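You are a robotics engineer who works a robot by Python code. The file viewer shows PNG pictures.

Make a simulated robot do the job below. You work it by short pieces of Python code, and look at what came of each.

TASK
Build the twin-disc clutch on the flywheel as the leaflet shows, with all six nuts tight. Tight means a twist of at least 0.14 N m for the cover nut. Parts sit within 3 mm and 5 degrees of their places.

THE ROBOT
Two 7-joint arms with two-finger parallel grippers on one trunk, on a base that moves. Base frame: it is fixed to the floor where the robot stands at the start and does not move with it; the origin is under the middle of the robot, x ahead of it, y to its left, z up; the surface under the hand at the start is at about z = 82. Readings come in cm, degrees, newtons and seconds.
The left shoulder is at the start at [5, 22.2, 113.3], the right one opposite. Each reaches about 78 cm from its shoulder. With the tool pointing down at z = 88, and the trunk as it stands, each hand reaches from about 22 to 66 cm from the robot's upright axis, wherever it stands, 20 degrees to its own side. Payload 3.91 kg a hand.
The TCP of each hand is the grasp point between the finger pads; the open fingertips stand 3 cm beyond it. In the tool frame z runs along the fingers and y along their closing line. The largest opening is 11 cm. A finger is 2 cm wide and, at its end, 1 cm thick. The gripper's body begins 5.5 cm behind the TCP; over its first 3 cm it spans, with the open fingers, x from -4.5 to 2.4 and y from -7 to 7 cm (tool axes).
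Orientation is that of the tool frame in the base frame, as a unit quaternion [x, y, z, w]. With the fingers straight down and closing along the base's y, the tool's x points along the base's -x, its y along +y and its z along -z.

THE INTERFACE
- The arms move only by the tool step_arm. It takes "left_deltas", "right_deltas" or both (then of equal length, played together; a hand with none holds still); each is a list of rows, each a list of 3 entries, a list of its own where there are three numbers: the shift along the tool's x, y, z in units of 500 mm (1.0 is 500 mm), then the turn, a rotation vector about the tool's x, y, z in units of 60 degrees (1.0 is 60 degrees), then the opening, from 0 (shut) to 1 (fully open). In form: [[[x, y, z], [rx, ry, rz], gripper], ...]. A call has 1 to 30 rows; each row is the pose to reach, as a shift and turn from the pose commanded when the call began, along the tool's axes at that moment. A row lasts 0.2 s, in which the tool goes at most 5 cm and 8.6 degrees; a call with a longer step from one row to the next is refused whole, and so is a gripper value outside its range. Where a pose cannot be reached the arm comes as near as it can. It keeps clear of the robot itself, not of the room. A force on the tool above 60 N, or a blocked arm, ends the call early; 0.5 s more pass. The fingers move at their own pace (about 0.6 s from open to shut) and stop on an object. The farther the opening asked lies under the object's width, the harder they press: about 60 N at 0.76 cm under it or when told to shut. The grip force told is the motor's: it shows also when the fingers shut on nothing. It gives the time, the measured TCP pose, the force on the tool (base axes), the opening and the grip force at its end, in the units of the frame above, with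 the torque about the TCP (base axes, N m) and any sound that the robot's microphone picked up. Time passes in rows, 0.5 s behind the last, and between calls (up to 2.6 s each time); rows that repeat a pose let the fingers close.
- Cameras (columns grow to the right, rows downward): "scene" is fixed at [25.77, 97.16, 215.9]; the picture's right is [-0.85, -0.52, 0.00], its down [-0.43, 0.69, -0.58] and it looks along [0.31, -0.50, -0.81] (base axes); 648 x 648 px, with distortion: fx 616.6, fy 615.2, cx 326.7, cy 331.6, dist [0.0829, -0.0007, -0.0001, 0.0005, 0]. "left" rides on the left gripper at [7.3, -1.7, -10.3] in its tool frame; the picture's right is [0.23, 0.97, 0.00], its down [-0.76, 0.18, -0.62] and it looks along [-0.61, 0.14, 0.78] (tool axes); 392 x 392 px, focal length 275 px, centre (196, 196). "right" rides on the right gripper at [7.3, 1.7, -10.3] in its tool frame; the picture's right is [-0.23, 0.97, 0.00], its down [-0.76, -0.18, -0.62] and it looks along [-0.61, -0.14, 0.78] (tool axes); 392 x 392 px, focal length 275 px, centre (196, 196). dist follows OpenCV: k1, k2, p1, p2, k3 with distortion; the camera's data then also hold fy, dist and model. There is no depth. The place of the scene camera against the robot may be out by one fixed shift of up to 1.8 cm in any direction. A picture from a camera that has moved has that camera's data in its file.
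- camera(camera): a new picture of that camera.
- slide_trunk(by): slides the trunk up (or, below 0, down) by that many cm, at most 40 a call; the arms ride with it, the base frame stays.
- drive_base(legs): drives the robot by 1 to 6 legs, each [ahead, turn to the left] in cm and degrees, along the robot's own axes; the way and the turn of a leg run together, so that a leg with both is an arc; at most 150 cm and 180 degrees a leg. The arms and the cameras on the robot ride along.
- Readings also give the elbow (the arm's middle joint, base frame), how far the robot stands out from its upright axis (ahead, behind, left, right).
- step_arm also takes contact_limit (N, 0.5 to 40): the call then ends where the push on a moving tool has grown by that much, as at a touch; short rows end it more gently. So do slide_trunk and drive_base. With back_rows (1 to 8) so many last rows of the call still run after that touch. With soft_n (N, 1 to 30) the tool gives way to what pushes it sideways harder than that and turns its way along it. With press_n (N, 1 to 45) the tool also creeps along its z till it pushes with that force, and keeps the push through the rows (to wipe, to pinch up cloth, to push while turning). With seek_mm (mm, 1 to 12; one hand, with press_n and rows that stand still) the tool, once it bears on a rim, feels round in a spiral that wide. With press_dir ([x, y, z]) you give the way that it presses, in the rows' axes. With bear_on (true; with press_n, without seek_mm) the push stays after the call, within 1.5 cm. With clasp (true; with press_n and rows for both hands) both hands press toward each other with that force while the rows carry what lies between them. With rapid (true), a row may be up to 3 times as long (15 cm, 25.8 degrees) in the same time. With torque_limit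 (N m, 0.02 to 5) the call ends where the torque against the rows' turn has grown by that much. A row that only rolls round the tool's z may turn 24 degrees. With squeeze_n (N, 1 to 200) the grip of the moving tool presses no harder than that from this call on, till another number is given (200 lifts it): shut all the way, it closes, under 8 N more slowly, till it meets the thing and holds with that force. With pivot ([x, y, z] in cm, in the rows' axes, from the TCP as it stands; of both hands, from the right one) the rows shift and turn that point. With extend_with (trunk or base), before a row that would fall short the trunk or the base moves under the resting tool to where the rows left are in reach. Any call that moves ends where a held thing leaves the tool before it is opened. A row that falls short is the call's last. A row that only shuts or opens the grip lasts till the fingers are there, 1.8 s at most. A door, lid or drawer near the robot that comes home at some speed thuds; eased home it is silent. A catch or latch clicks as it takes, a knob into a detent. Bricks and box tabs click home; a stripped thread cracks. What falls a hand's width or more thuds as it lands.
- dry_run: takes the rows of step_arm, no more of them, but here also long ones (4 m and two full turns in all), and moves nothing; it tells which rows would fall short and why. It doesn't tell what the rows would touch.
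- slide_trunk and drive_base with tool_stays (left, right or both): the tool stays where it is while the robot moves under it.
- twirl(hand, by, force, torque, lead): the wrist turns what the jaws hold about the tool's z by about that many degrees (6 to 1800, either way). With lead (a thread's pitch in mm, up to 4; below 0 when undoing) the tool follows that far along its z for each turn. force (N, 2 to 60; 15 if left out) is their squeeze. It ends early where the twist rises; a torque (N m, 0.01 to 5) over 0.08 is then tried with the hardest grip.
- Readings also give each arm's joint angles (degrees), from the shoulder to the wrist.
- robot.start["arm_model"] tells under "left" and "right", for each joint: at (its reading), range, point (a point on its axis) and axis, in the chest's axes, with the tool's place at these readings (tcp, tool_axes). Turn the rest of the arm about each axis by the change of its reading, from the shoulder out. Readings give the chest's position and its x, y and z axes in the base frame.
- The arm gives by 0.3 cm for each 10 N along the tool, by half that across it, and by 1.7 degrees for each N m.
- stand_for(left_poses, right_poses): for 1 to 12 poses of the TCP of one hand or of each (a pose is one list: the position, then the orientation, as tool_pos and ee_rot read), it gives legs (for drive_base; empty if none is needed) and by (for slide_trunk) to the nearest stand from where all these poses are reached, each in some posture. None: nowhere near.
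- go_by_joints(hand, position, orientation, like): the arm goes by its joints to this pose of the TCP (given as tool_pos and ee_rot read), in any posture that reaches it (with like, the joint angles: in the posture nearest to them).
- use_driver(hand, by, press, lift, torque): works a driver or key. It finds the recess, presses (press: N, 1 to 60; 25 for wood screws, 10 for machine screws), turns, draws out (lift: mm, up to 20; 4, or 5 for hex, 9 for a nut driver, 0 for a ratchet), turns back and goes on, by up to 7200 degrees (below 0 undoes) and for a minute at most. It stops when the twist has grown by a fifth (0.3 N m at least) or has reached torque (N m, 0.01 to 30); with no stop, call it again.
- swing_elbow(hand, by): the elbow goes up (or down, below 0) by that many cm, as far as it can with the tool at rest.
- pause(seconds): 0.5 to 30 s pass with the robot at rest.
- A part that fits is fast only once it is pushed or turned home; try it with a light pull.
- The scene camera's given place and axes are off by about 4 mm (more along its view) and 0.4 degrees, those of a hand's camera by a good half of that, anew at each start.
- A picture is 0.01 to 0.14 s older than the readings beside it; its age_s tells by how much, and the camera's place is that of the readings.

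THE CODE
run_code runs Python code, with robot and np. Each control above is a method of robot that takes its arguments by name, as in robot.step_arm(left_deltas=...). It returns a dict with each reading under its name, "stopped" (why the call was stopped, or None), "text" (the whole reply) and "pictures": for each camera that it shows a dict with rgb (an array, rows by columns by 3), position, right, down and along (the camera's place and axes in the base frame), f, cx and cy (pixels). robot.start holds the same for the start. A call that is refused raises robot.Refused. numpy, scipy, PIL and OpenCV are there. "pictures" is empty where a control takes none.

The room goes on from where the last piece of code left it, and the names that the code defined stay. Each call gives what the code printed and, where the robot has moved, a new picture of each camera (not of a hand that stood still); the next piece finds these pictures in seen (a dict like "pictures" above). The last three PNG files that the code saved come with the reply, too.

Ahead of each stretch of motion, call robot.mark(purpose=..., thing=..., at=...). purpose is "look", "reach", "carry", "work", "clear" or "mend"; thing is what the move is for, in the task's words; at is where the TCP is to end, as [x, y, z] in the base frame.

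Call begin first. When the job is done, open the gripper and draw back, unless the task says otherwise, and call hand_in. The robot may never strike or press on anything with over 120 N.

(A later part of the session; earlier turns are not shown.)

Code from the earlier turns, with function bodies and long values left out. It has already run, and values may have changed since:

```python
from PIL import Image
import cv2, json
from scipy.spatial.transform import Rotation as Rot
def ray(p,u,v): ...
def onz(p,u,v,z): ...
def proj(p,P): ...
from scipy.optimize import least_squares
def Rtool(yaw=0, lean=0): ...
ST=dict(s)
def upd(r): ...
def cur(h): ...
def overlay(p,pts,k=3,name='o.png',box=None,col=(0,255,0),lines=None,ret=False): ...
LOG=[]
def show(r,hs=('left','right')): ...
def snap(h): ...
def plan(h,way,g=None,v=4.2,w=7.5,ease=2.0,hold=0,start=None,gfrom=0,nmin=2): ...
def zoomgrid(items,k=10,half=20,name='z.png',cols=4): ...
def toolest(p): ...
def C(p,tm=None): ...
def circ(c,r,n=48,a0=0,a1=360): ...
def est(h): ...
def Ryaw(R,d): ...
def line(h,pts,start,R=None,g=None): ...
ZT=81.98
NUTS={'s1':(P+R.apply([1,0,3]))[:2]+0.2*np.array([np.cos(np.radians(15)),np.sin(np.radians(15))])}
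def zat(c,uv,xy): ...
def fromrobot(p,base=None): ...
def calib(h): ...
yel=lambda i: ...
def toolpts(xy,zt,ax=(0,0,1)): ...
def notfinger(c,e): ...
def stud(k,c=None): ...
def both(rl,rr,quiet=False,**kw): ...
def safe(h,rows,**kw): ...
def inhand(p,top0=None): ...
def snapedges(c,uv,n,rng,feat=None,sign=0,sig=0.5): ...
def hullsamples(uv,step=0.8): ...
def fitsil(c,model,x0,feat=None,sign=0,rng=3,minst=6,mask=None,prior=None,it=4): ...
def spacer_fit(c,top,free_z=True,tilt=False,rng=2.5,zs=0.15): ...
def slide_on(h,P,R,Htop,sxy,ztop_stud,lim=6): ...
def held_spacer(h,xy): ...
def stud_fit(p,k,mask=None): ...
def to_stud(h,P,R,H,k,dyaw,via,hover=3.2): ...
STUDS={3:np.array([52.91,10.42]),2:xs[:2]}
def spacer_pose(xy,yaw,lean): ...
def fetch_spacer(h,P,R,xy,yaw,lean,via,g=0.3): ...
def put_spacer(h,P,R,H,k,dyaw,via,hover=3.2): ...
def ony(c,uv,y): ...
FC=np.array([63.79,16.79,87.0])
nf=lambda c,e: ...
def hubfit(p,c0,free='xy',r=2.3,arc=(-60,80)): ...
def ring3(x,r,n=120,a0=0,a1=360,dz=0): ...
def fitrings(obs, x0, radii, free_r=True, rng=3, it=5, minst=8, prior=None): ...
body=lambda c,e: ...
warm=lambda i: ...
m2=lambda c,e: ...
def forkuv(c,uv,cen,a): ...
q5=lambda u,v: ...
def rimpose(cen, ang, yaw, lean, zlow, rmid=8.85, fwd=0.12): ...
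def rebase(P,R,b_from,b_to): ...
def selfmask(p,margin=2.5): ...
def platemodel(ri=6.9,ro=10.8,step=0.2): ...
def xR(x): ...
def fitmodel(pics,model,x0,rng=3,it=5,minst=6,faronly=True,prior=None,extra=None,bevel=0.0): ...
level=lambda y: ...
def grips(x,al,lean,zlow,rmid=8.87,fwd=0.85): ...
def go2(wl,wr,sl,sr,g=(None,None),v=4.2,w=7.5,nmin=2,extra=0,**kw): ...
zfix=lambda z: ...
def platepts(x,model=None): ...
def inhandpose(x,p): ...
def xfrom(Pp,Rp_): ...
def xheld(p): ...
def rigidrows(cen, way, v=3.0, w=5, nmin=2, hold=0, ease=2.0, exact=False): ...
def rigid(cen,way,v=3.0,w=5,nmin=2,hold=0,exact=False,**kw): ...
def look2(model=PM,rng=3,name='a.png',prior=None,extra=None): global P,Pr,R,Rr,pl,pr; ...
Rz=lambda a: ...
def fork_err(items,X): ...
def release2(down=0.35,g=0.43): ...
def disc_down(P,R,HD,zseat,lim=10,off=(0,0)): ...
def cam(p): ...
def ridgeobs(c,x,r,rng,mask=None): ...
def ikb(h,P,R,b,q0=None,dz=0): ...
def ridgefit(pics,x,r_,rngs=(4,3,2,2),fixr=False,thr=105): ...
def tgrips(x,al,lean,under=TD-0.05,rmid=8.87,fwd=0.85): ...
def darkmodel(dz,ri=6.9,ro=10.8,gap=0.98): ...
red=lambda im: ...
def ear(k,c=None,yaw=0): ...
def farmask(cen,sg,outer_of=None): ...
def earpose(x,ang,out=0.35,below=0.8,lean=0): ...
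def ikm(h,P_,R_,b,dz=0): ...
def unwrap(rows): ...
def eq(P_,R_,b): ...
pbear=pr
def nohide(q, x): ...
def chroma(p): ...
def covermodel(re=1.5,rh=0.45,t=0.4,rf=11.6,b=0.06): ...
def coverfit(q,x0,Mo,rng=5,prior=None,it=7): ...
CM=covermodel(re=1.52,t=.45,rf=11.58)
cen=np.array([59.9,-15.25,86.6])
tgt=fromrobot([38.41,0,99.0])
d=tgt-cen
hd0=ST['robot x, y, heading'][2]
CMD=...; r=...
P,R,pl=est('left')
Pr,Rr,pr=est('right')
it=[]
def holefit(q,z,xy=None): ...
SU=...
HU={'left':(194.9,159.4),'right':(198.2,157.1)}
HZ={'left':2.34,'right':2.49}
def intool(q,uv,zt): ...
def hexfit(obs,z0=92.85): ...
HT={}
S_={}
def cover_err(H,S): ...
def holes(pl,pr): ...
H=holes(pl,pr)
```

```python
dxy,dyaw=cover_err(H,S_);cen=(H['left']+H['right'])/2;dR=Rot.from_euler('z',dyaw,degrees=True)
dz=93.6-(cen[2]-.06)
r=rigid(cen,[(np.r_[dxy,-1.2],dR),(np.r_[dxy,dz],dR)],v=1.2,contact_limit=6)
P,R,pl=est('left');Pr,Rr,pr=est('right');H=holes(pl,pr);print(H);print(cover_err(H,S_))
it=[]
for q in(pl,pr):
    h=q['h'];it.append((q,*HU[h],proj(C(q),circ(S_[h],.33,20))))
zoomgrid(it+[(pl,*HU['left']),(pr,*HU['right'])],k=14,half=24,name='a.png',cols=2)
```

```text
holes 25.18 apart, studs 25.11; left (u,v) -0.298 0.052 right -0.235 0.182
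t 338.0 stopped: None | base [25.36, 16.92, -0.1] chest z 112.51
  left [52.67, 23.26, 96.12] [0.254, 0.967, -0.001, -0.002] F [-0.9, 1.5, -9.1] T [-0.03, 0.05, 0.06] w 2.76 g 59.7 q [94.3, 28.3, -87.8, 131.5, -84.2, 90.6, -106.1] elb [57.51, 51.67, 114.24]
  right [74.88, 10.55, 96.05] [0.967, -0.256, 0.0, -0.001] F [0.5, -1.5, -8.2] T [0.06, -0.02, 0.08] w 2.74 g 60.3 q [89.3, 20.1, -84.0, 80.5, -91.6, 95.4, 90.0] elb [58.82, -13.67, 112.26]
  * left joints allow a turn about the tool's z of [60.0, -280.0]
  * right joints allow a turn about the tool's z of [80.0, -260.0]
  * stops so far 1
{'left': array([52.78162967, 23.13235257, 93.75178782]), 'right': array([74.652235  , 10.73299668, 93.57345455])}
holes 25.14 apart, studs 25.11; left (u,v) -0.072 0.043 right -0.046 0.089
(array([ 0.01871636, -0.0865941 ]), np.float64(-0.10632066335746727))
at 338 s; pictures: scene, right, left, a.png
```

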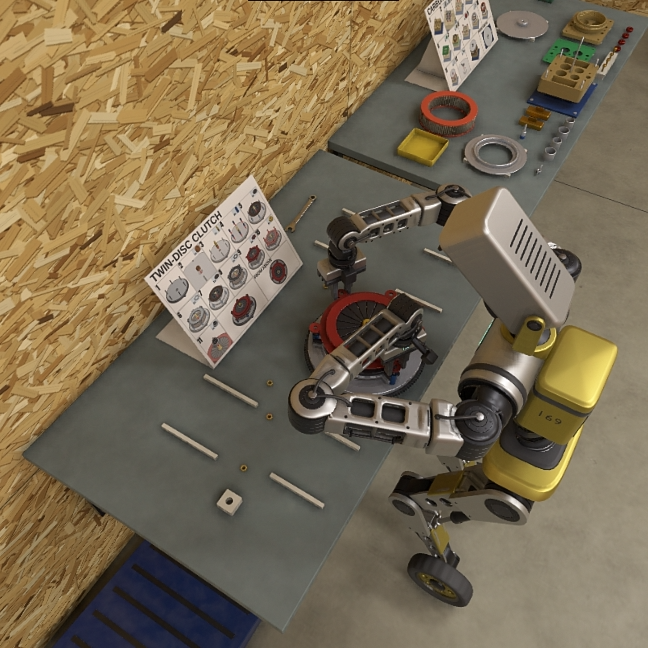

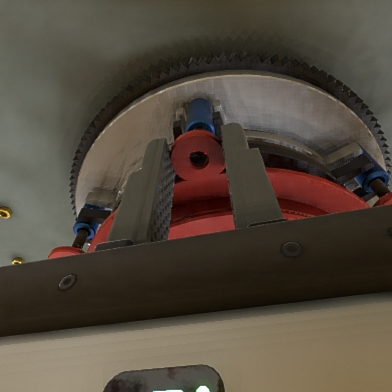

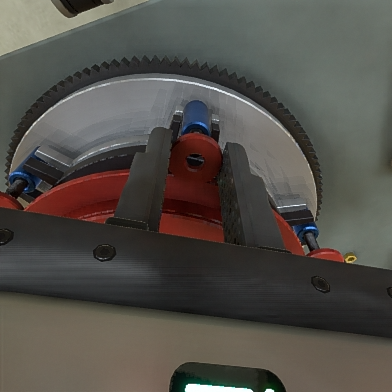

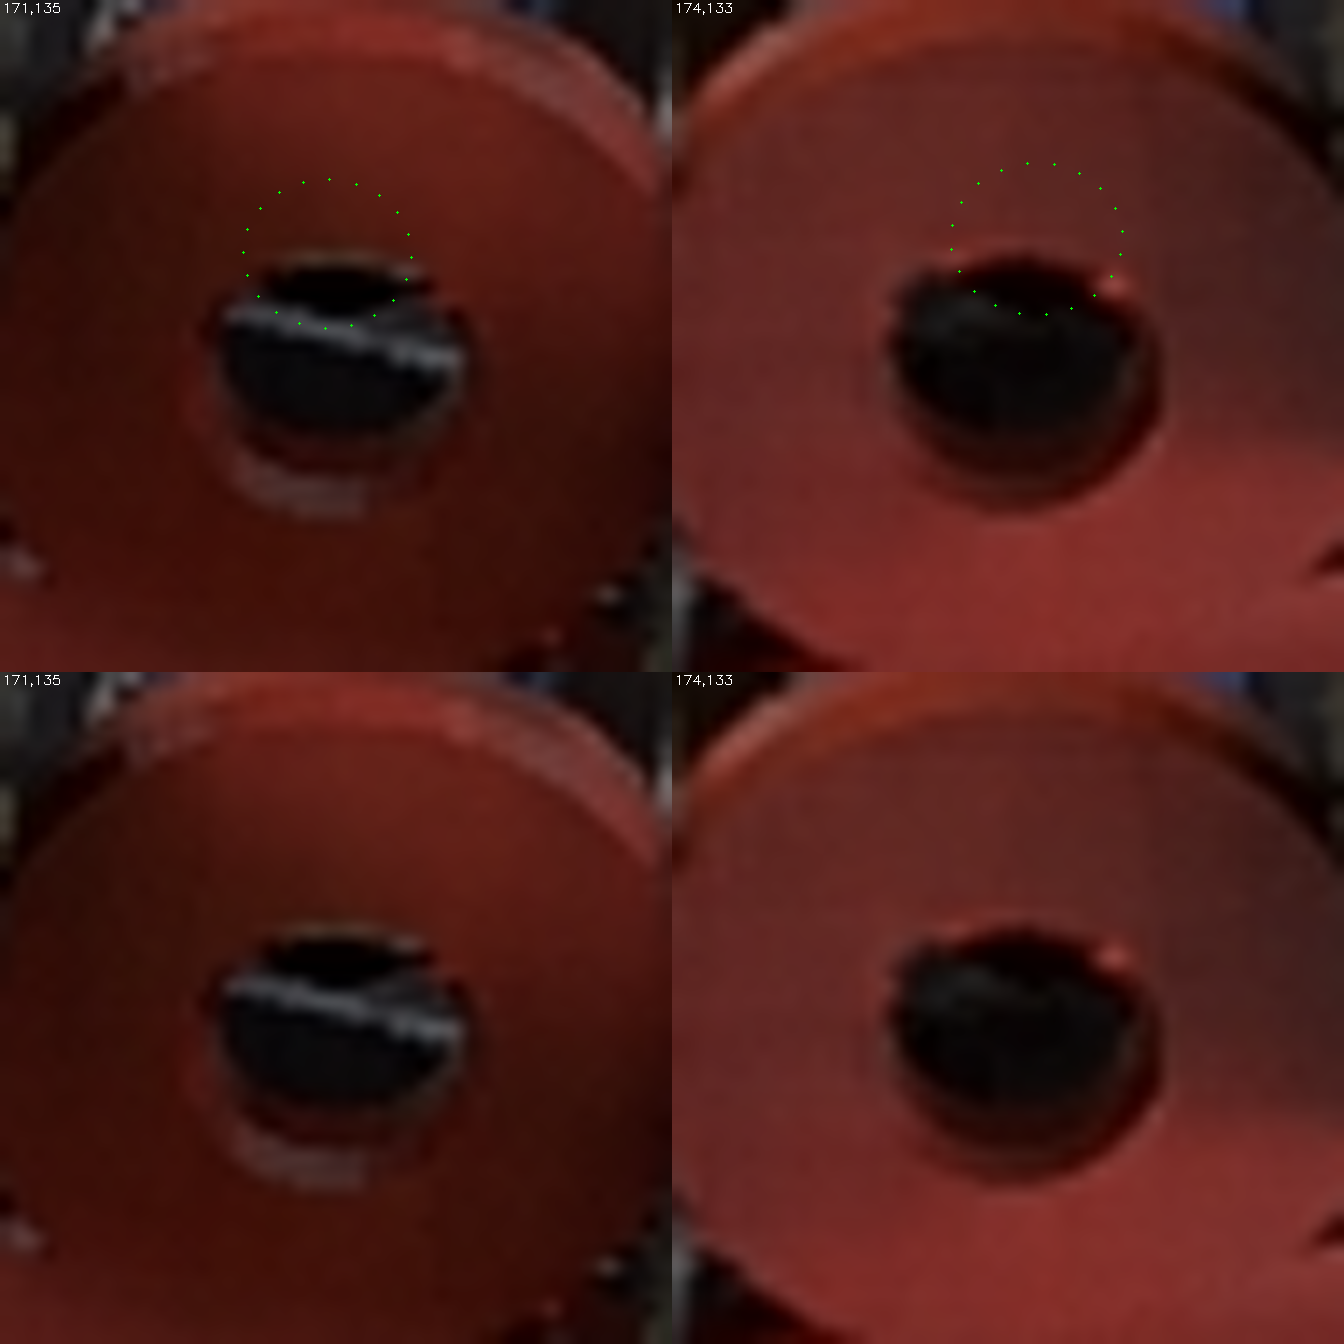

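```python
dxy,dyaw=cover_err(H,S_);cen=(H['left']+H['right'])/2;dR=Rot.from_euler('z',dyaw*.8,degrees=True)
way=[(np.r_[dxy*.9,-z],dR) for z in(.1,.3,.5,.7,.9,1.1,1.4,1.7,2.0,2.25,2.45,2.65,2.85)]
r=rigid(cen,way,exact=True,contact_limit=6)
P,R,pl=est('left');Pr,Rr,pr=est('right');H=holes(pl,pr);print(H);print(cover_err(H,S_))
zoomgrid([(pl,*HU['left']),(pr,*HU['right'])],k=10,half=36,name='a.png',cols=2)
```

```text
holes 25.14 apart, studs 25.11; left (u,v) -0.072 0.043 right -0.046 0.089
t 341.4 stopped: stopped in row 13 (left hand): the force on the tool changed by as much as was asked; the commanded pose now lies on the row's line, as far along as the tool got | base [25.36, 16.92, -0.1] chest z 112.5
  left [52.65, 23.15, 93.56] [0.255, 0.967, -0.001, -0.001] F [-0.8, 0.4, -8.6] T [-0.16, 0.02, -0.08] w 2.79 g 60.0 q [91.3, 28.2, -90.9, 131.6, -89.2, 88.9, -106.3] elb [57.18, 51.77, 113.1]
  right [74.92, 10.43, 93.68] [0.966, -0.259, 0.001, -0.001] F [-1.4, 1.0, -7.7] T [0.03, -0.19, -0.07] w 2.75 g 59.5 q [87.0, 20.4, -85.3, 80.8, -93.5, 93.0, 90.1] elb [59.01, -13.32, 111.66]
  * left joints allow a turn about the tool's z of [60.0, -280.0]
  * right joints allow a turn about the tool's z of [80.0, -260.0]
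  * stops so far 1
  * stopped in row 13 (left hand) the force on the tool changed by as much as was asked; the commanded pose now lies on the row's line, as far along as the tool got
{'left': array([52.81263464, 23.01910875, 91.30082895]), 'right': array([74.65911182, 10.63815814, 91.09356762])}
holes 25.11 apart, studs 25.11; left (u,v) 0.011 -0.040 right 0.007 0.010
(array([-0.00022454,  0.01744708]), np.float64(-0.11574439036222484))
at 341 s; pictures: scene, right, left, a.png
```

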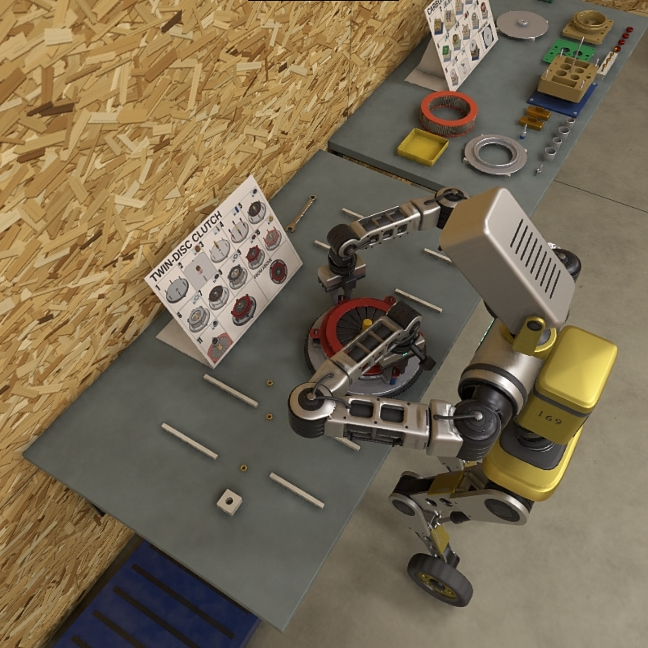

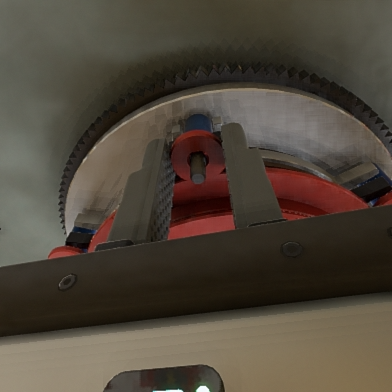

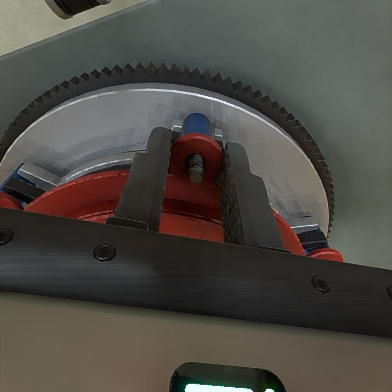

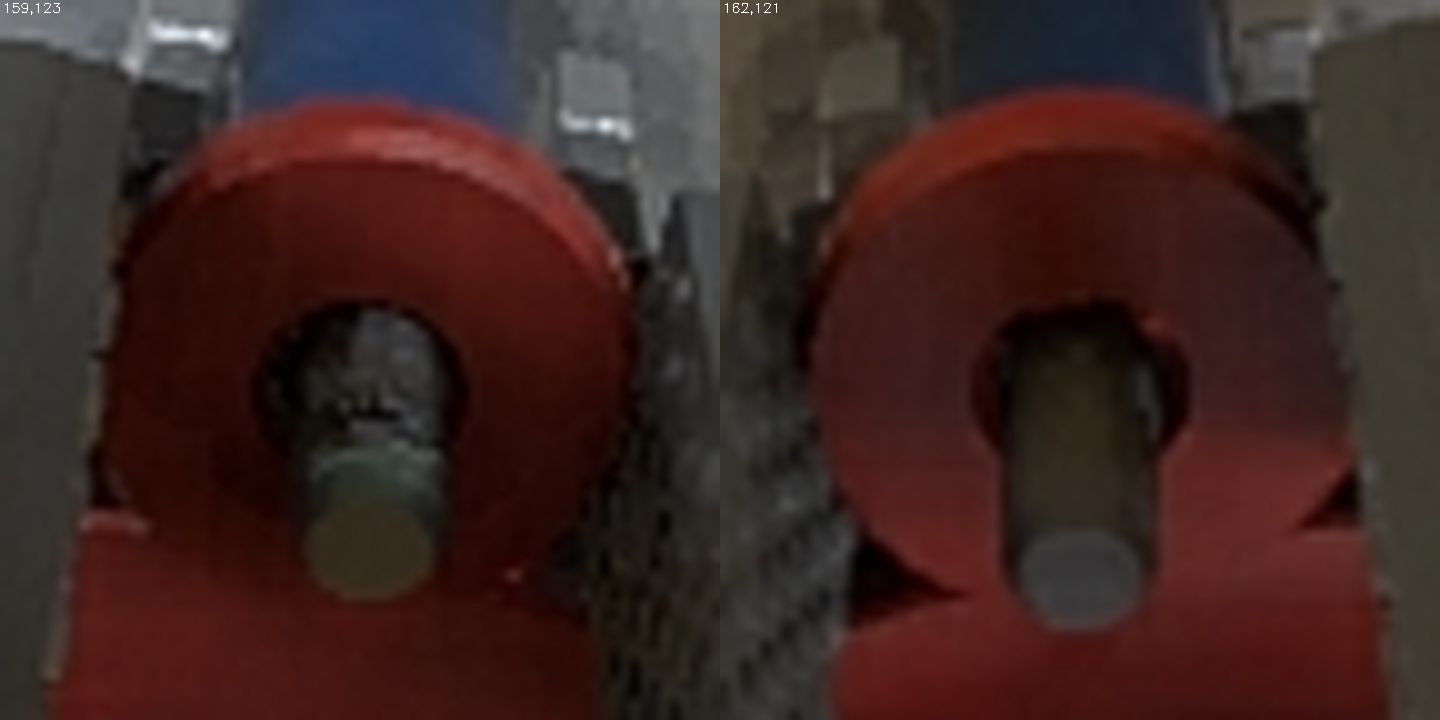

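```python
robot.mark(purpose='clear',thing='cover',at=[52.7,23.1,101.0])
rows={}
for h in('left','right'):
    P0,R0=CMD[h]
    rows[h]=line(h,[P0-[0,0,.15],P0-[0,0,.25]],(P0,R0))+line(h,[P0+[0,0,z] for z in(-.15,0.1,1.2,3.6,6.2,7.6)],(P0,R0),g=0.36)
r=both(rows['left'],rows['right'])
P,R,pl=est('left');Pr,Rr,pr=est('right');sc=snap('scene')
for q in(pl,pr):
    xx,i=coverfit(q,np.r_[FC[:2],91.35,0,0,0],CM,rng=3,it=5);print(q['h'],xx.round(2),i)
Image.fromarray(np.vstack([overlay(C(q),None,4,None,(0,60,392,250),ret=True) for q in (pl,pr)])).save('a.png')
```

```text
t 343.9 stopped: None | base [25.36, 16.92, -0.1] chest z 112.5
  left [52.54, 23.04, 101.16] [0.255, 0.967, 0.0, 0.0] F [-0.4, -1.1, 0.7] T [-0.01, -0.01, 0.04] w 3.94 g 0.1 q [99.1, 27.5, -80.8, 129.2, -75.0, 95.1, -106.7] elb [56.7, 51.35, 117.36]
  right [74.74, 10.23, 101.2] [0.966, -0.259, 0.001, -0.001] F [0.3, 0.2, -1.0] T [0.0, 0.0, 0.02] w 3.98 g 0.0 q [94.0, 19.6, -81.3, 79.1, -88.2, 100.4, 89.9] elb [58.67, -13.15, 114.72]
  * left joints allow a turn about the tool's z of [60.0, -340.0]
  * right joints allow a turn about the tool's z of [80.0, -260.0]
  * stops so far 1
left [ 6.380e+01  1.678e+01  9.130e+01  6.000e-02 -1.700e-01  2.500e-01] ([144], np.float64(0.34))
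right [ 6.378e+01  1.680e+01  9.103e+01 -9.000e-01 -1.480e+00 -1.000e-02] ([127], np.float64(0.26))
at 344 s; pictures: scene, right, left, a.png
```

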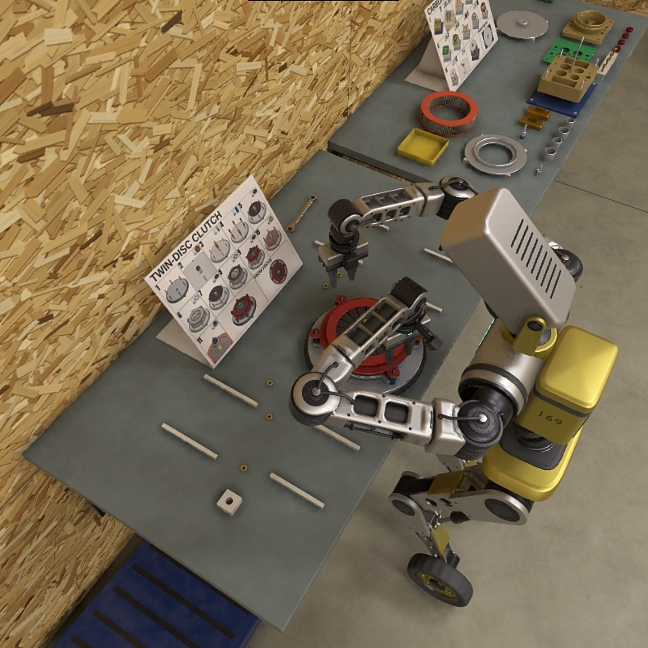

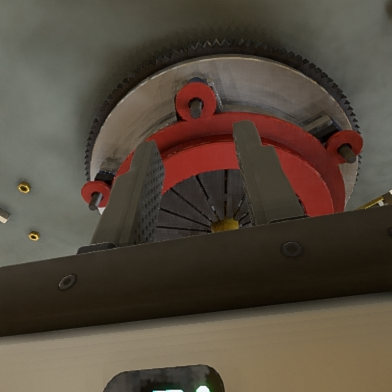

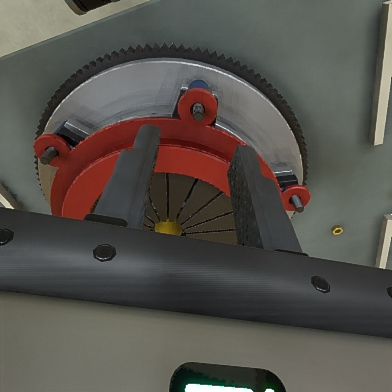

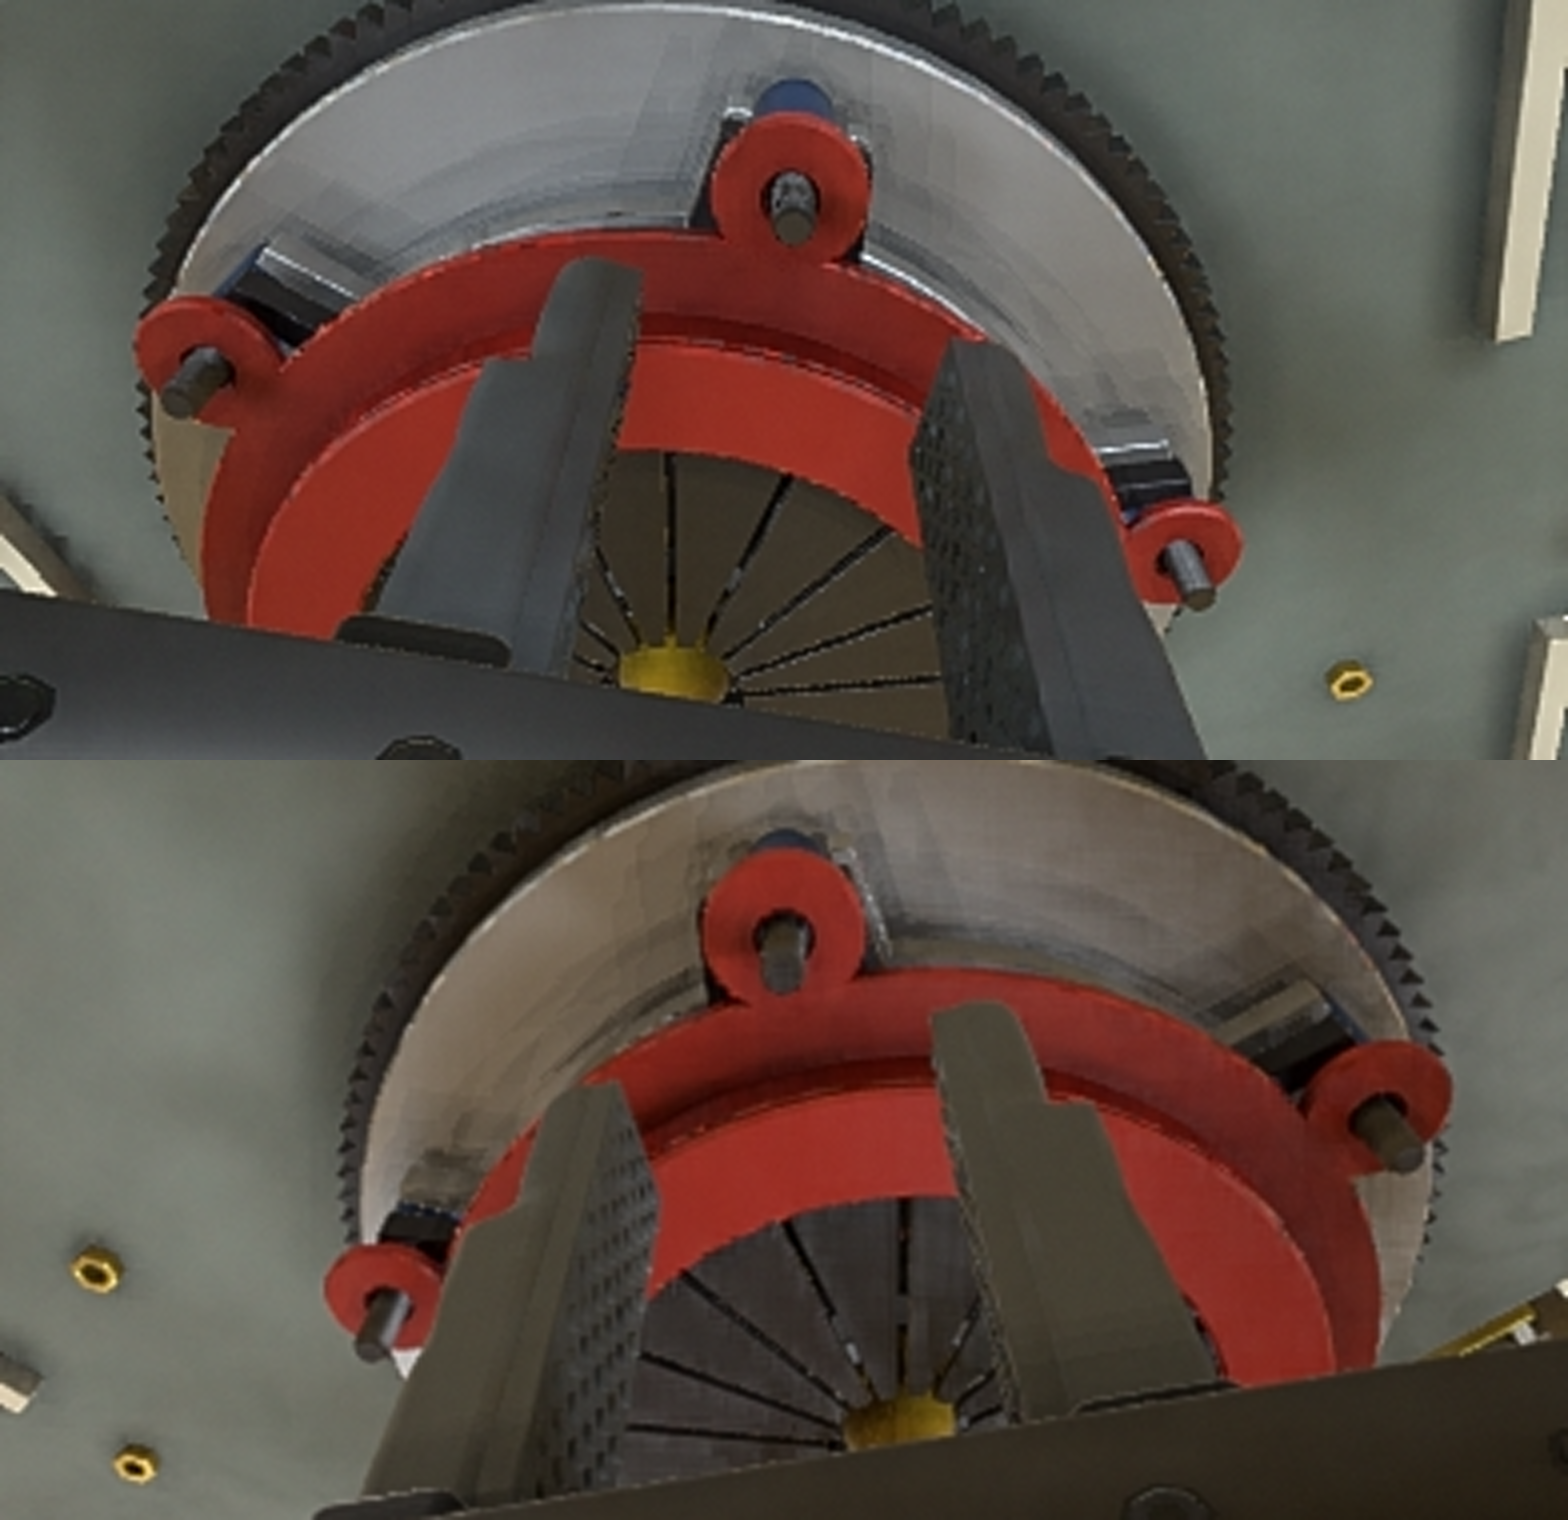

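```python
from scipy.spatial import ConvexHull
def goldf(im):
    im=im.astype(float);return np.clip((im[...,0]+im[...,1]-2*im[...,2])/(im.sum(2)+30),0,1)
def hexpts(x,h=0.65,rc=0.75):
    U=circ([0,0,0],1,6,x[3],x[3]+360);F=circ([0,0,0],1,6,x[3]+30,x[3]+390)
    return np.vstack([x[:3]+rc*U+[0,0,z] for z in(.05,h-.05)]+[x[:3]+.65*F+[0,0,z] for z in(0,h)])
def hexmask(c,x,box,ss=6,hole=False):
    x0,y0,n=box;m=np.zeros((n*ss,n*ss),np.uint8);uv=(proj(c,hexpts(x))-[x0,y0]+.5)*ss-.5
    cv2.fillConvexPoly(m,cv2.convexHull((uv*16).round().astype(np.int32)),255,shift=4)
    return cv2.GaussianBlur(cv2.resize(m.astype(np.float32)/255,(n,n),interpolation=cv2.INTER_AREA),(0,0),.7)
from scipy.optimize import minimize
from scipy.ndimage import binary_fill_holes,label,binary_erosion
def nutfit(q,xy,z=None,yaws=(0,20,40),half=None,ret=False):
    c=C(q);z=ZT if z is None else z;uv=proj(c,[[xy[0],xy[1],z+.33]])[0];d=np.linalg.norm(np.r_[xy[:2],z]-c['position']);half=half or int(1.25*275/d+4)
    x0,y0=int(uv[0])-half,int(uv[1])-half;n=2*half
    if min(x0,y0)<0 or max(x0,y0)+n>392: return None
    im=c['rgb'][y0:y0+n,x0:x0+n].astype(float);G=(im[...,0]+im[...,1])/2-im[...,2];g=goldf(im)
    bg=np.median(np.r_[g[0],g[-1],g[:,0],g[:,-1]]);T=np.clip((g-bg)/(np.percentile(g,93)-bg)/.75,0,1)
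    core=binary_erosion(binary_fill_holes(T>.5));T=np.maximum(T,core)
    if core.sum()<6: return None
    vv,uu=np.nonzero(core);m=onz(c,x0+uu.mean(),y0+vv.mean(),z+.33)
    f=lambda y:((hexmask(c,np.r_[y[:2],z,y[2]*100],(x0,y0,n))-T)**2).sum()
    os_=[minimize(f,np.r_[m[:2],yw/100],method='Nelder-Mead',options=dict(xatol=2e-3,fatol=1e-3,initial_simplex=np.r_[m[:2],yw/100]+np.vstack([np.zeros(3),np.eye(3)*.08]))) for yw in yaws]
    o=min(os_,key=lambda a:a.fun);x=np.r_[o.x[:2],z,(o.x[2]*100)%60]
    return x.round(3),round(float(d),1),round(float(o.fun),1)
it=[];NF={}
for nm in('s1','s2','r1','s3','l1','l2'):
    cand=[]
    for q in LOG[61 if nm in('s1','s2','s3') else 0:]:
        c=C(q);p=np.r_[NUTS[nm][:2],ZT+.3];dd=(p-c['position'])@c['along']
        if dd<3: continue
        uv=proj(c,[p])[0]
        if uv.min()<16 or uv.max()>376 or selfmask(q,8)[int(uv[1]),int(uv[0])]: continue
        if goldf(c['rgb'][int(uv[1])-4:int(uv[1])+5,int(uv[0])-4:int(uv[0])+5]).mean()<.18: continue
        dist=np.linalg.norm(p-c['position']);cand.append((dist/((c['position'][2]-p[2])/dist)**.7,q))
    cand.sort(key=lambda a:a[0]);NF[nm]=[]
    for _,q in cand[:3]:
        o=nutfit(q,NUTS[nm]);print(nm,q['id'],q['h'],o)
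        if o: NF[nm].append(o[0]);it.append((q,*proj(C(q),[o[0][:3]+[0,0,.3]])[0],proj(C(q),hexpts(o[0])[:12])))
zoomgrid(it,k=8,half=15,name='a.png',cols=6)
```

```text
s1 78 right (array([84.607,  2.572, 81.98 , 48.885]), 31.7, 4.0)
s1 92 right (array([84.472,  2.672, 81.98 , 19.939]), 33.0, 2.0)
s1 90 right (array([84.423,  2.739, 81.98 , 17.201]), 37.3, 4.1)
s2 78 right (array([83.476, -2.95 , 81.98 , 12.98 ]), 34.4, 1.2)
s2 67 right (array([83.367, -3.058, 81.98 ,  3.413]), 37.2, 8.0)
s2 70 right (array([83.39 , -3.064, 81.98 ,  4.561]), 37.2, 5.5)
r1 88 right (array([ 62.94 , -44.592,  81.98 ,  18.038]), 34.8, 1.1)
r1 124 right (array([ 62.773, -44.288,  81.98 ,  14.254]), 68.7, 2.7)
s3 119 left (array([79.771, 36.91 , 81.98 , 30.172]), 30.6, 2.3)
s3 117 left (array([79.824, 36.781, 81.98 , 34.305]), 35.4, 2.2)
s3 123 left (array([79.914, 36.943, 81.98 , 34.145]), 36.3, 1.7)
l1 41 left (array([74.474, 44.859, 81.98 , 20.146]), 16.1, 2.4)
l1 40 left (array([74.399, 44.682, 81.98 , 21.713]), 20.9, 5.2)
l1 60 left (array([74.41 , 44.798, 81.98 , 29.294]), 33.6, 6.7)
l2 37 left (array([71.924, 58.541, 81.98 , 37.563]), 17.9, 3.3)
l2 34 left (array([71.941, 58.605, 81.98 , 35.742]), 22.3, 3.7)
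l2 25 left (array([72.012, 58.734, 81.98 , 44.01 ]), 25.0, 3.2)
at 344 s; pictures: a.png
```

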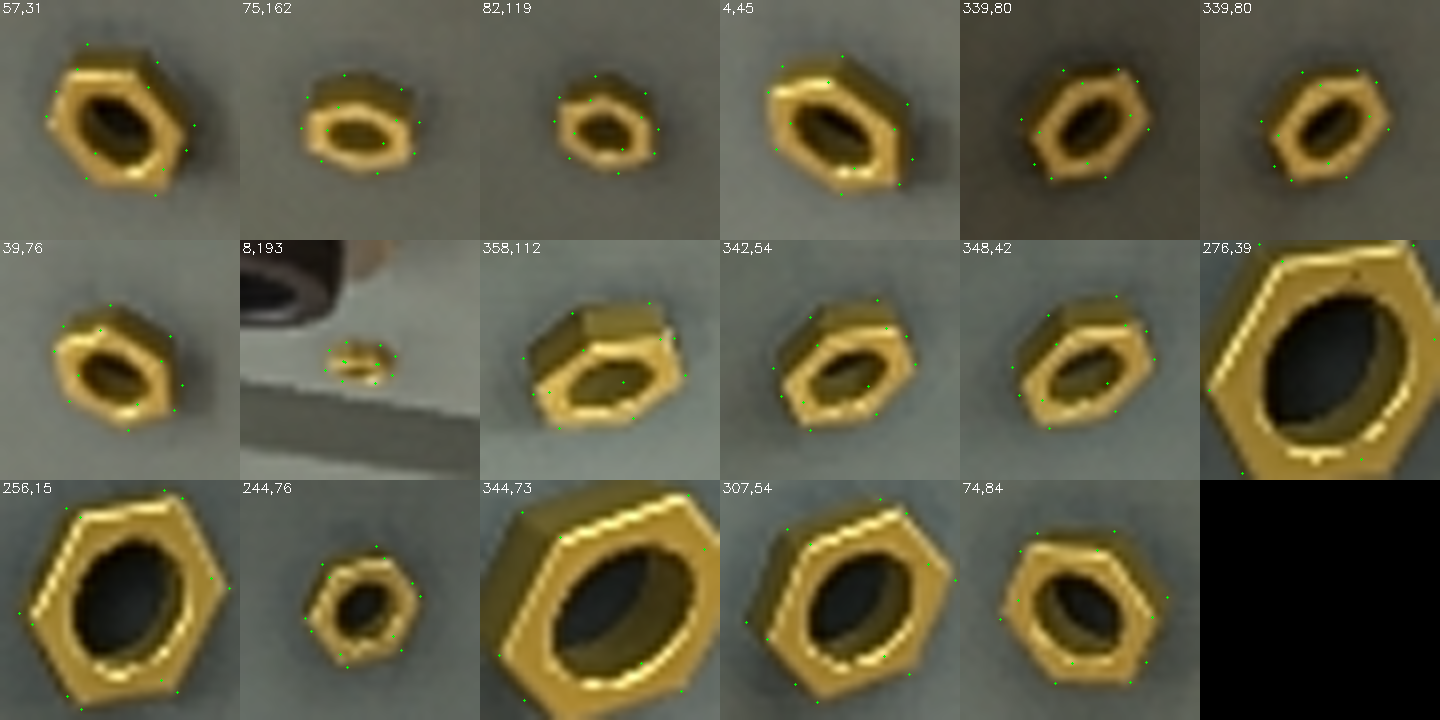

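```python
def polymask(c,pts,box,ss=6):
    x0,y0,n=box;m=np.zeros((n*ss,n*ss),np.uint8);uv=(proj(c,pts)-[x0,y0]+.5)*ss-.5
    cv2.fillConvexPoly(m,cv2.convexHull((uv*16).round().astype(np.int32)),255,shift=4);return m>0
def nutregions(c,x,box,Rn=None,h=0.65,ss=6):
    n=box[2];Rn=Rn or Rot.identity();U=circ([0,0,0],.735,6,x[3],x[3]+360);T=lambda p:x[:3]+Rn.apply(p)
    top=polymask(c,T(U+[0,0,h-.02]),box);hole=polymask(c,T(circ([0,0,h-.02],.42,24)),box);thru=polymask(c,T(circ([0,0,.03],.42,24)),box)&hole
    L=[top&~hole,hole&~thru,thru]
    for i in range(6):
        a,b=U[i],U[(i+1)%6]
        if Rn.apply(a+b)@(c['position']-T(((a+b)/2)[None])[0])>0: L.append(polymask(c,T(np.array([a,b,a+[0,0,h-.02],b+[0,0,h-.02]])),box)&~top)
    return [cv2.GaussianBlur(cv2.resize(m.astype(np.float32),(n,n),interpolation=cv2.INTER_AREA),(0,0),.6) for m in L]
def nutfit(q,xy,z=None,yaws=(0,20,40),usemask=True,search=1.0):
    c=C(q);z=ZT if z is None else z;p=np.array([xy[0],xy[1],z+.33]);d=(p-c['position'])@c['along'];sm=selfmask(q,1)
    for k_ in((search+.8),1.0):
        uv=proj(c,[p])[0];yy,xx=np.mgrid[:392,:392];W_=(np.hypot(xx-uv[0],yy-uv[1])<k_*275/d)&~sm&(goldf(c['rgb'])>.3)
        if W_.sum()<8: return None
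        if k_>1: p=onz(c,xx[W_].mean(),yy[W_].mean(),z+.45)
    uv=proj(c,[p])[0];half=int(1.15*275/d+3);x0,y0=int(uv[0])-half,int(uv[1])-half;n=2*half
    x0=int(np.clip(x0,0,392-n));y0=int(np.clip(y0,0,392-n))
    im=c['rgb'][y0:y0+n,x0:x0+n].astype(float);ok=~sm[y0:y0+n,x0:x0+n].ravel();Y=im.reshape(-1,3)[ok];gy,gx=np.mgrid[:n,:n]/n-.5
    def f(y):
        L=nutregions(c,np.r_[y[:2],z,y[2]*100],(x0,y0,n));bg=1-sum(L);A=np.stack([m.ravel() for m in L+[bg,bg*gx,bg*gy]],1)[ok]
        return np.sqrt(((A@np.linalg.lstsq(A,Y,rcond=None)[0]-Y)**2).mean())
    os_=[minimize(f,np.r_[p[:2],yw/100],method='Nelder-Mead',options=dict(xatol=3e-3,fatol=1e-2,initial_simplex=np.r_[p[:2],yw/100]+np.vstack([np.zeros(3),np.eye(3)*.08]))) for yw in yaws]
    o=min(os_,key=lambda a:a.fun);x=np.r_[o.x[:2],z,(o.x[2]*100)%60]
    return x.round(3),round(float(d),1),round(float(o.fun),1)
def nutview(q,x): return (q,*proj(C(q),[x[:3]+[0,0,.3]])[0],proj(C(q),np.vstack([circ(x[:3]+[0,0,.63],.74,6,x[3],x[3]+360),circ(x[:3]+[0,0,.63],.42,12)])))
it=[]
for nm,ids in(('s1',(78,103,pr['id'])),('s2',(78,67,103)),('r1',(88,pbear['id'])),('s3',(119,117)),('l1',(41,40)),('l2',(37,34))):
    NF[nm]=[]
    for i in ids:
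        q=LOG[i];o=nutfit(q,NUTS[nm]);print(nm,i,q['h'],o)
        if o: NF[nm].append(o[0]);it.append(nutview(q,o[0]))
zoomgrid(it,k=8,half=18,name='a.png',cols=5)
```

```text
s1 78 right (array([84.552,  2.61 , 81.98 ,  4.322]), 25.4, 12.5)
s1 103 right (array([84.332,  2.626, 81.98 ,  2.736]), 37.1, 6.5)
s1 142 right None
s2 78 right (array([83.416, -2.891, 81.98 , 10.573]), 26.4, 12.7)
s2 67 right (array([83.277, -3.104, 81.98 , 12.009]), 30.5, 7.1)
s2 103 right (array([83.234, -2.891, 81.98 ,  6.372]), 35.6, 7.6)
r1 88 right (array([ 62.885, -44.535,  81.98 ,  12.053]), 29.1, 11.6)
r1 126 right (array([ 63.106, -44.319,  81.98 ,  32.261]), 43.4, 6.8)
s3 119 left (array([79.695, 36.898, 81.98 , 25.639]), 25.0, 12.1)
s3 117 left (array([79.731, 36.78 , 81.98 , 26.955]), 28.1, 11.0)
l1 41 left (array([74.429, 44.834, 81.98 , 21.511]), 13.6, 14.1)
l1 40 left (array([74.348, 44.655, 81.98 , 20.693]), 17.3, 14.8)
l2 37 left (array([71.877, 58.515, 81.98 , 39.515]), 14.5, 15.0)
l2 34 left (array([71.882, 58.577, 81.98 , 39.224]), 18.6, 14.8)
at 344 s; pictures: a.png
```

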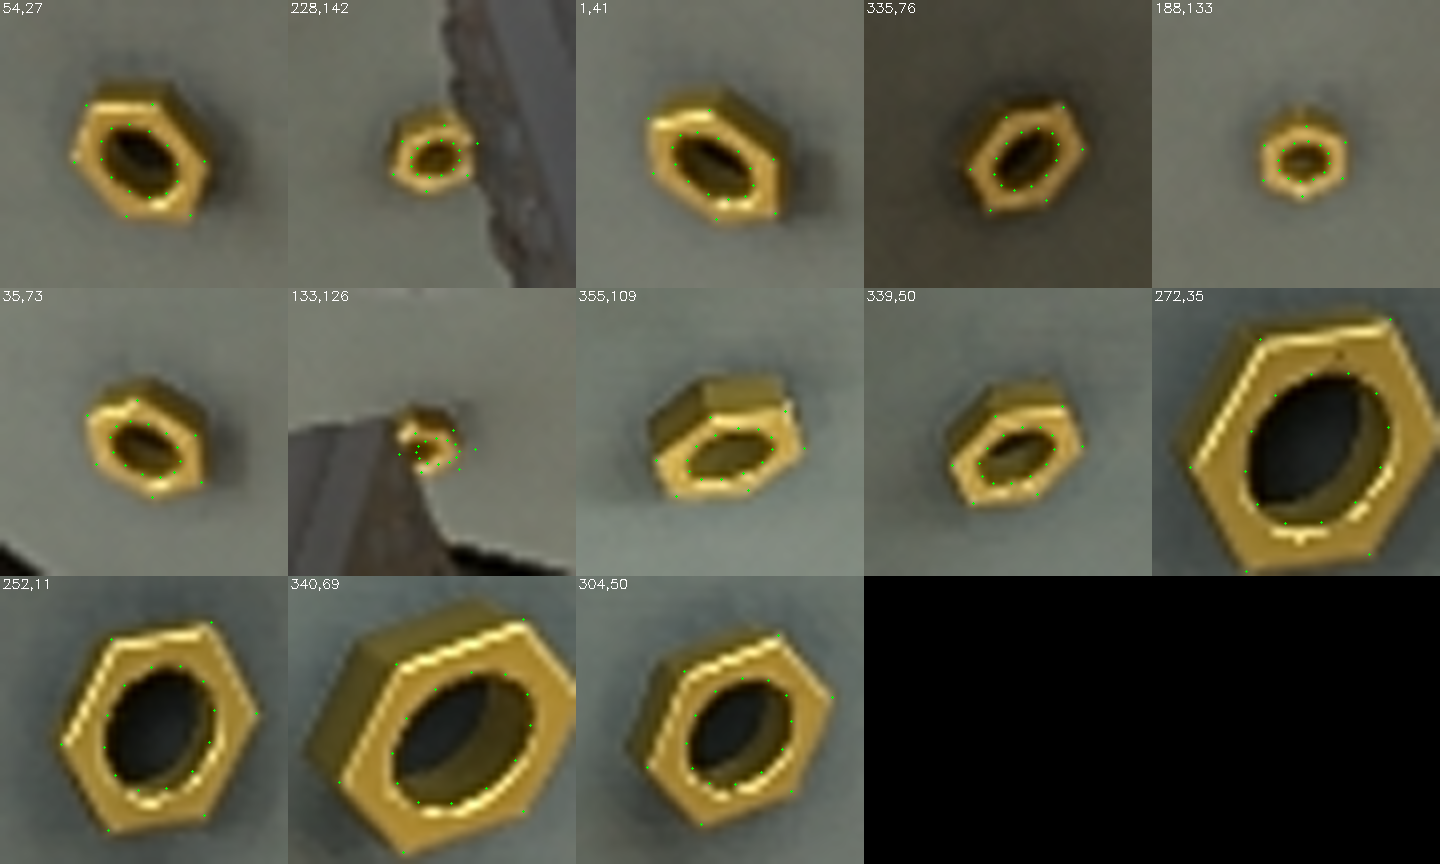

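```python
NUT={'s1':(84.42,2.62,3.5),'s2':(83.33,-2.97,11),'r1':(62.89,-44.53,12),'s3':(79.7,36.87,26),'l1':(74.4,44.76,21),'l2':(71.88,58.54,39.3)}
YAW={'left':-29.5,'right':-210.0}
def yawway(pts,y0,y1):
    # waypoints with the roll spread over them
    pts=[np.array(p,float) for p in pts];out=[];d=np.r_[0,np.cumsum([np.linalg.norm(b-a) for a,b in zip(pts[:-1],pts[1:])])]
    for i in range(1,len(pts)):
        ya,yb=(y0+(y1-y0)*d[j]/d[-1] for j in(i-1,i));n=int(abs(yb-ya)//150)+1
        for j in range(1,n+1): out.append((pts[i-1]+(pts[i]-pts[i-1])*j/n,Rtool(ya+(yb-ya)*j/n)))
    return out
def move2(wl,wr,g=(None,None),v=4.4,w=8.4,**kw):
    sl,sr=est('left')[:2],est('right')[:2]
    n=max(len(plan('left',wl,g[0],v,w,ease=1.5,start=sl)),len(plan('right',wr,g[1],v,w,ease=1.5,start=sr)))
    a=unwrap(plan('left',wl,g[0],v,w,ease=1.5,start=sl,nmin=n));b=unwrap(plan('right',wr,g[1],v,w,ease=1.5,start=sr,nmin=n));print('rows',len(a),len(b))
    r=both(a,b,**kw)
    if r is None: raise RuntimeError('not in reach')
    return r
robot.mark(purpose='reach',thing='cover nuts',at=[84.4,2.6,85.1])
wl=yawway([cur('left')[0],[63,34,100],[71.5,42,94],[*NUT['l1'][:2],88]],YAW['left'],81)
wr=yawway([cur('right')[0],[81.5,4.8,97.5],[*NUT['s1'][:2],88]],YAW['right'],-116.5)
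r=move2(wl,wr,g=(.27,.27));YAW.update(left=81,right=-116.5)
P,R,pl=est('left');Pr,Rr,pr=est('right')
ol=nutfit(pl,NUT['l1']);orr=nutfit(pr,NUT['s1']);print(ol,orr,P,Pr)
zoomgrid([nutview(pl,ol[0]),nutview(pr,orr[0])],k=10,half=22,name='a.png')
```

```text
rows 15 15
t 347.4 stopped: None | base [25.36, 16.92, -0.1] chest z 112.86
  left [74.73, 44.81, 88.1] [-0.651, 0.759, 0.002, -0.001] F [-0.5, 0.4, 0.4] T [-0.02, 0.0, 0.01] w 2.96 g 0.1 q [84.6, 49.8, -93.0, 87.4, -93.3, 82.9, -61.0] elb [50.78, 60.79, 110.94]
  right [84.62, 2.64, 87.92] [0.851, 0.526, 0.0, 0.0] F [0.4, 0.5, -0.2] T [0.03, 0.01, 0.02] w 2.95 g 0.0 q [82.8, 15.6, -87.5, 47.9, -95.6, 85.8, -30.9] elb [59.25, -10.94, 109.37]
  * left joints allow a turn about the tool's z of [110.0, -230.0]
  * right joints allow a turn about the tool's z of [200.0, -140.0]
  * stops so far 1
(array([74.399, 44.79 , 81.98 , 21.218]), 17.0, 13.7) (array([84.444,  2.625, 81.98 , 59.985]), 16.6, 11.4) [74.67074226 44.8614634  88.06302864] [84.56114586  2.63982367 87.84203115]
at 347 s; pictures: scene, right, left, a.png
```

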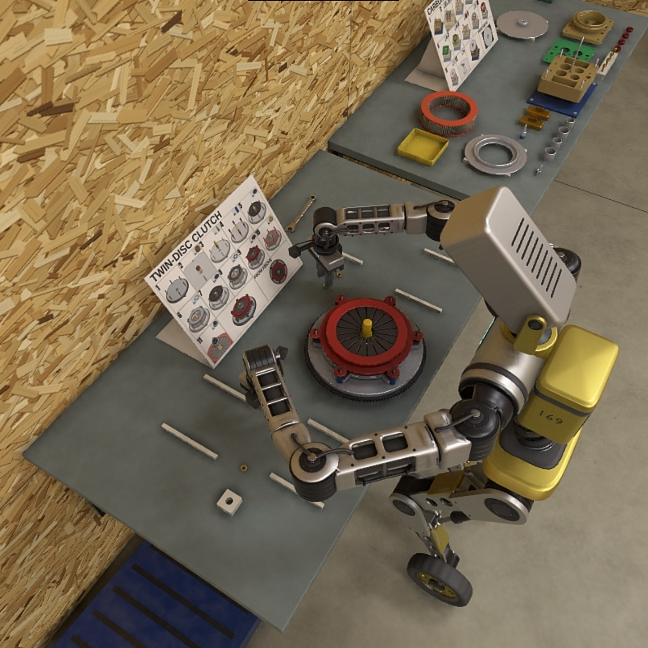

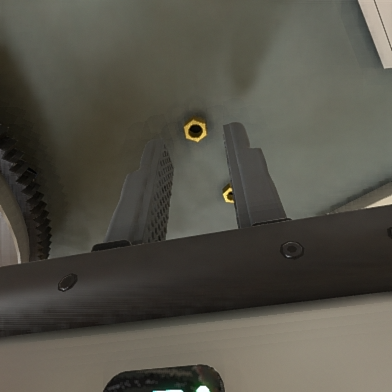

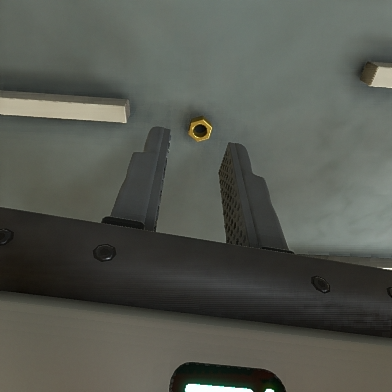

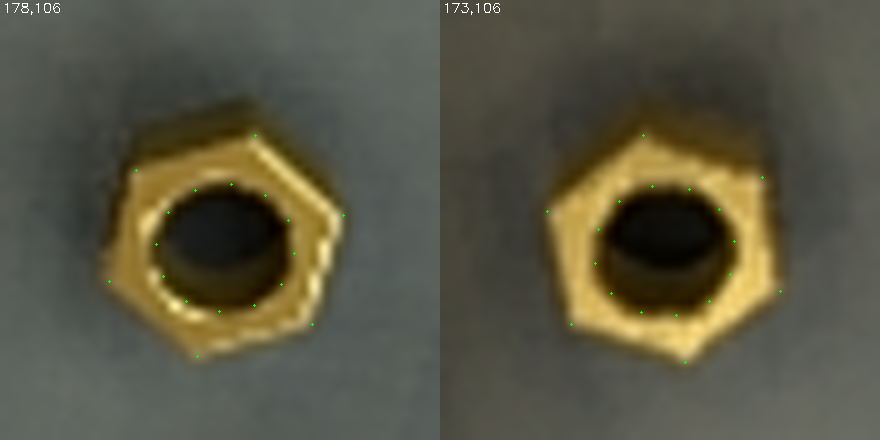

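```python
def nearyaw(a,y): return y+(a-y+30)%60-30
YAW['left']=nearyaw(ol[0][3],YAW['left']);YAW['right']=nearyaw(orr[0][3],YAW['right']);print(YAW)
ZN=ZT+3.13
r=go2([(np.r_[ol[0][:2],ZN],Rtool(YAW['left']))],[(np.r_[orr[0][:2],ZN],Rtool(YAW['right']))],(P,R),(Pr,Rr),v=1.3,nmin=3,contact_limit=4)
P,R,pl=est('left');Pr,Rr,pr=est('right')
def intoolxyz(q,p): P_,R_=toolest(q);return R_.inv().apply(np.array(p[:3])-P_)
o1=nutfit(pl,ol[0],yaws=(ol[0][3],));o2=nutfit(pr,orr[0],yaws=(orr[0][3],));print(o1,o2,P,Pr);print(intoolxyz(pl,o1[0]).round(3),intoolxyz(pr,o2[0]).round(3))
zoomgrid([nutview(pl,o1[0]),nutview(pr,o2[0])],k=8,half=45,name='a.png')
```

```text
{'left': np.float64(81.218), 'right': np.float64(-120.01499999999999)}
t 349.2 stopped: None | base [25.36, 16.92, -0.1] chest z 112.86
  left [74.27, 44.76, 85.0] [-0.65, 0.76, -0.003, 0.0] F [0.1, 0.9, -0.8] T [0.01, 0.0, 0.0] w 2.96 g 0.1 q [81.3, 49.7, -93.8, 87.2, -95.2, 79.0, -60.9] elb [50.59, 61.11, 109.55]
  right [84.51, 2.73, 85.27] [0.867, 0.498, -0.001, 0.0] F [-0.3, -0.3, -0.1] T [0.0, 0.02, -0.01] w 2.95 g 0.0 q [80.3, 14.6, -88.1, 46.0, -96.4, 83.2, -28.1] elb [59.15, -10.79, 107.58]
  * left joints allow a turn about the tool's z of [110.0, -230.0]
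  * right joints allow a turn about the tool's z of [200.0, -140.0]
  * stops so far 1
(array([74.442, 44.797, 81.98 , 21.394]), 14.6, 15.7) (array([84.414,  2.608, 81.98 ,  0.727]), 14.6, 15.8) [74.37488024 44.84239945 84.9910796 ] [84.50045483  2.69462125 85.24502861]
[ 0.022 -0.056  3.012] [-0.116 -0.028  3.265]
at 349 s; pictures: scene, right, left, a.png
```

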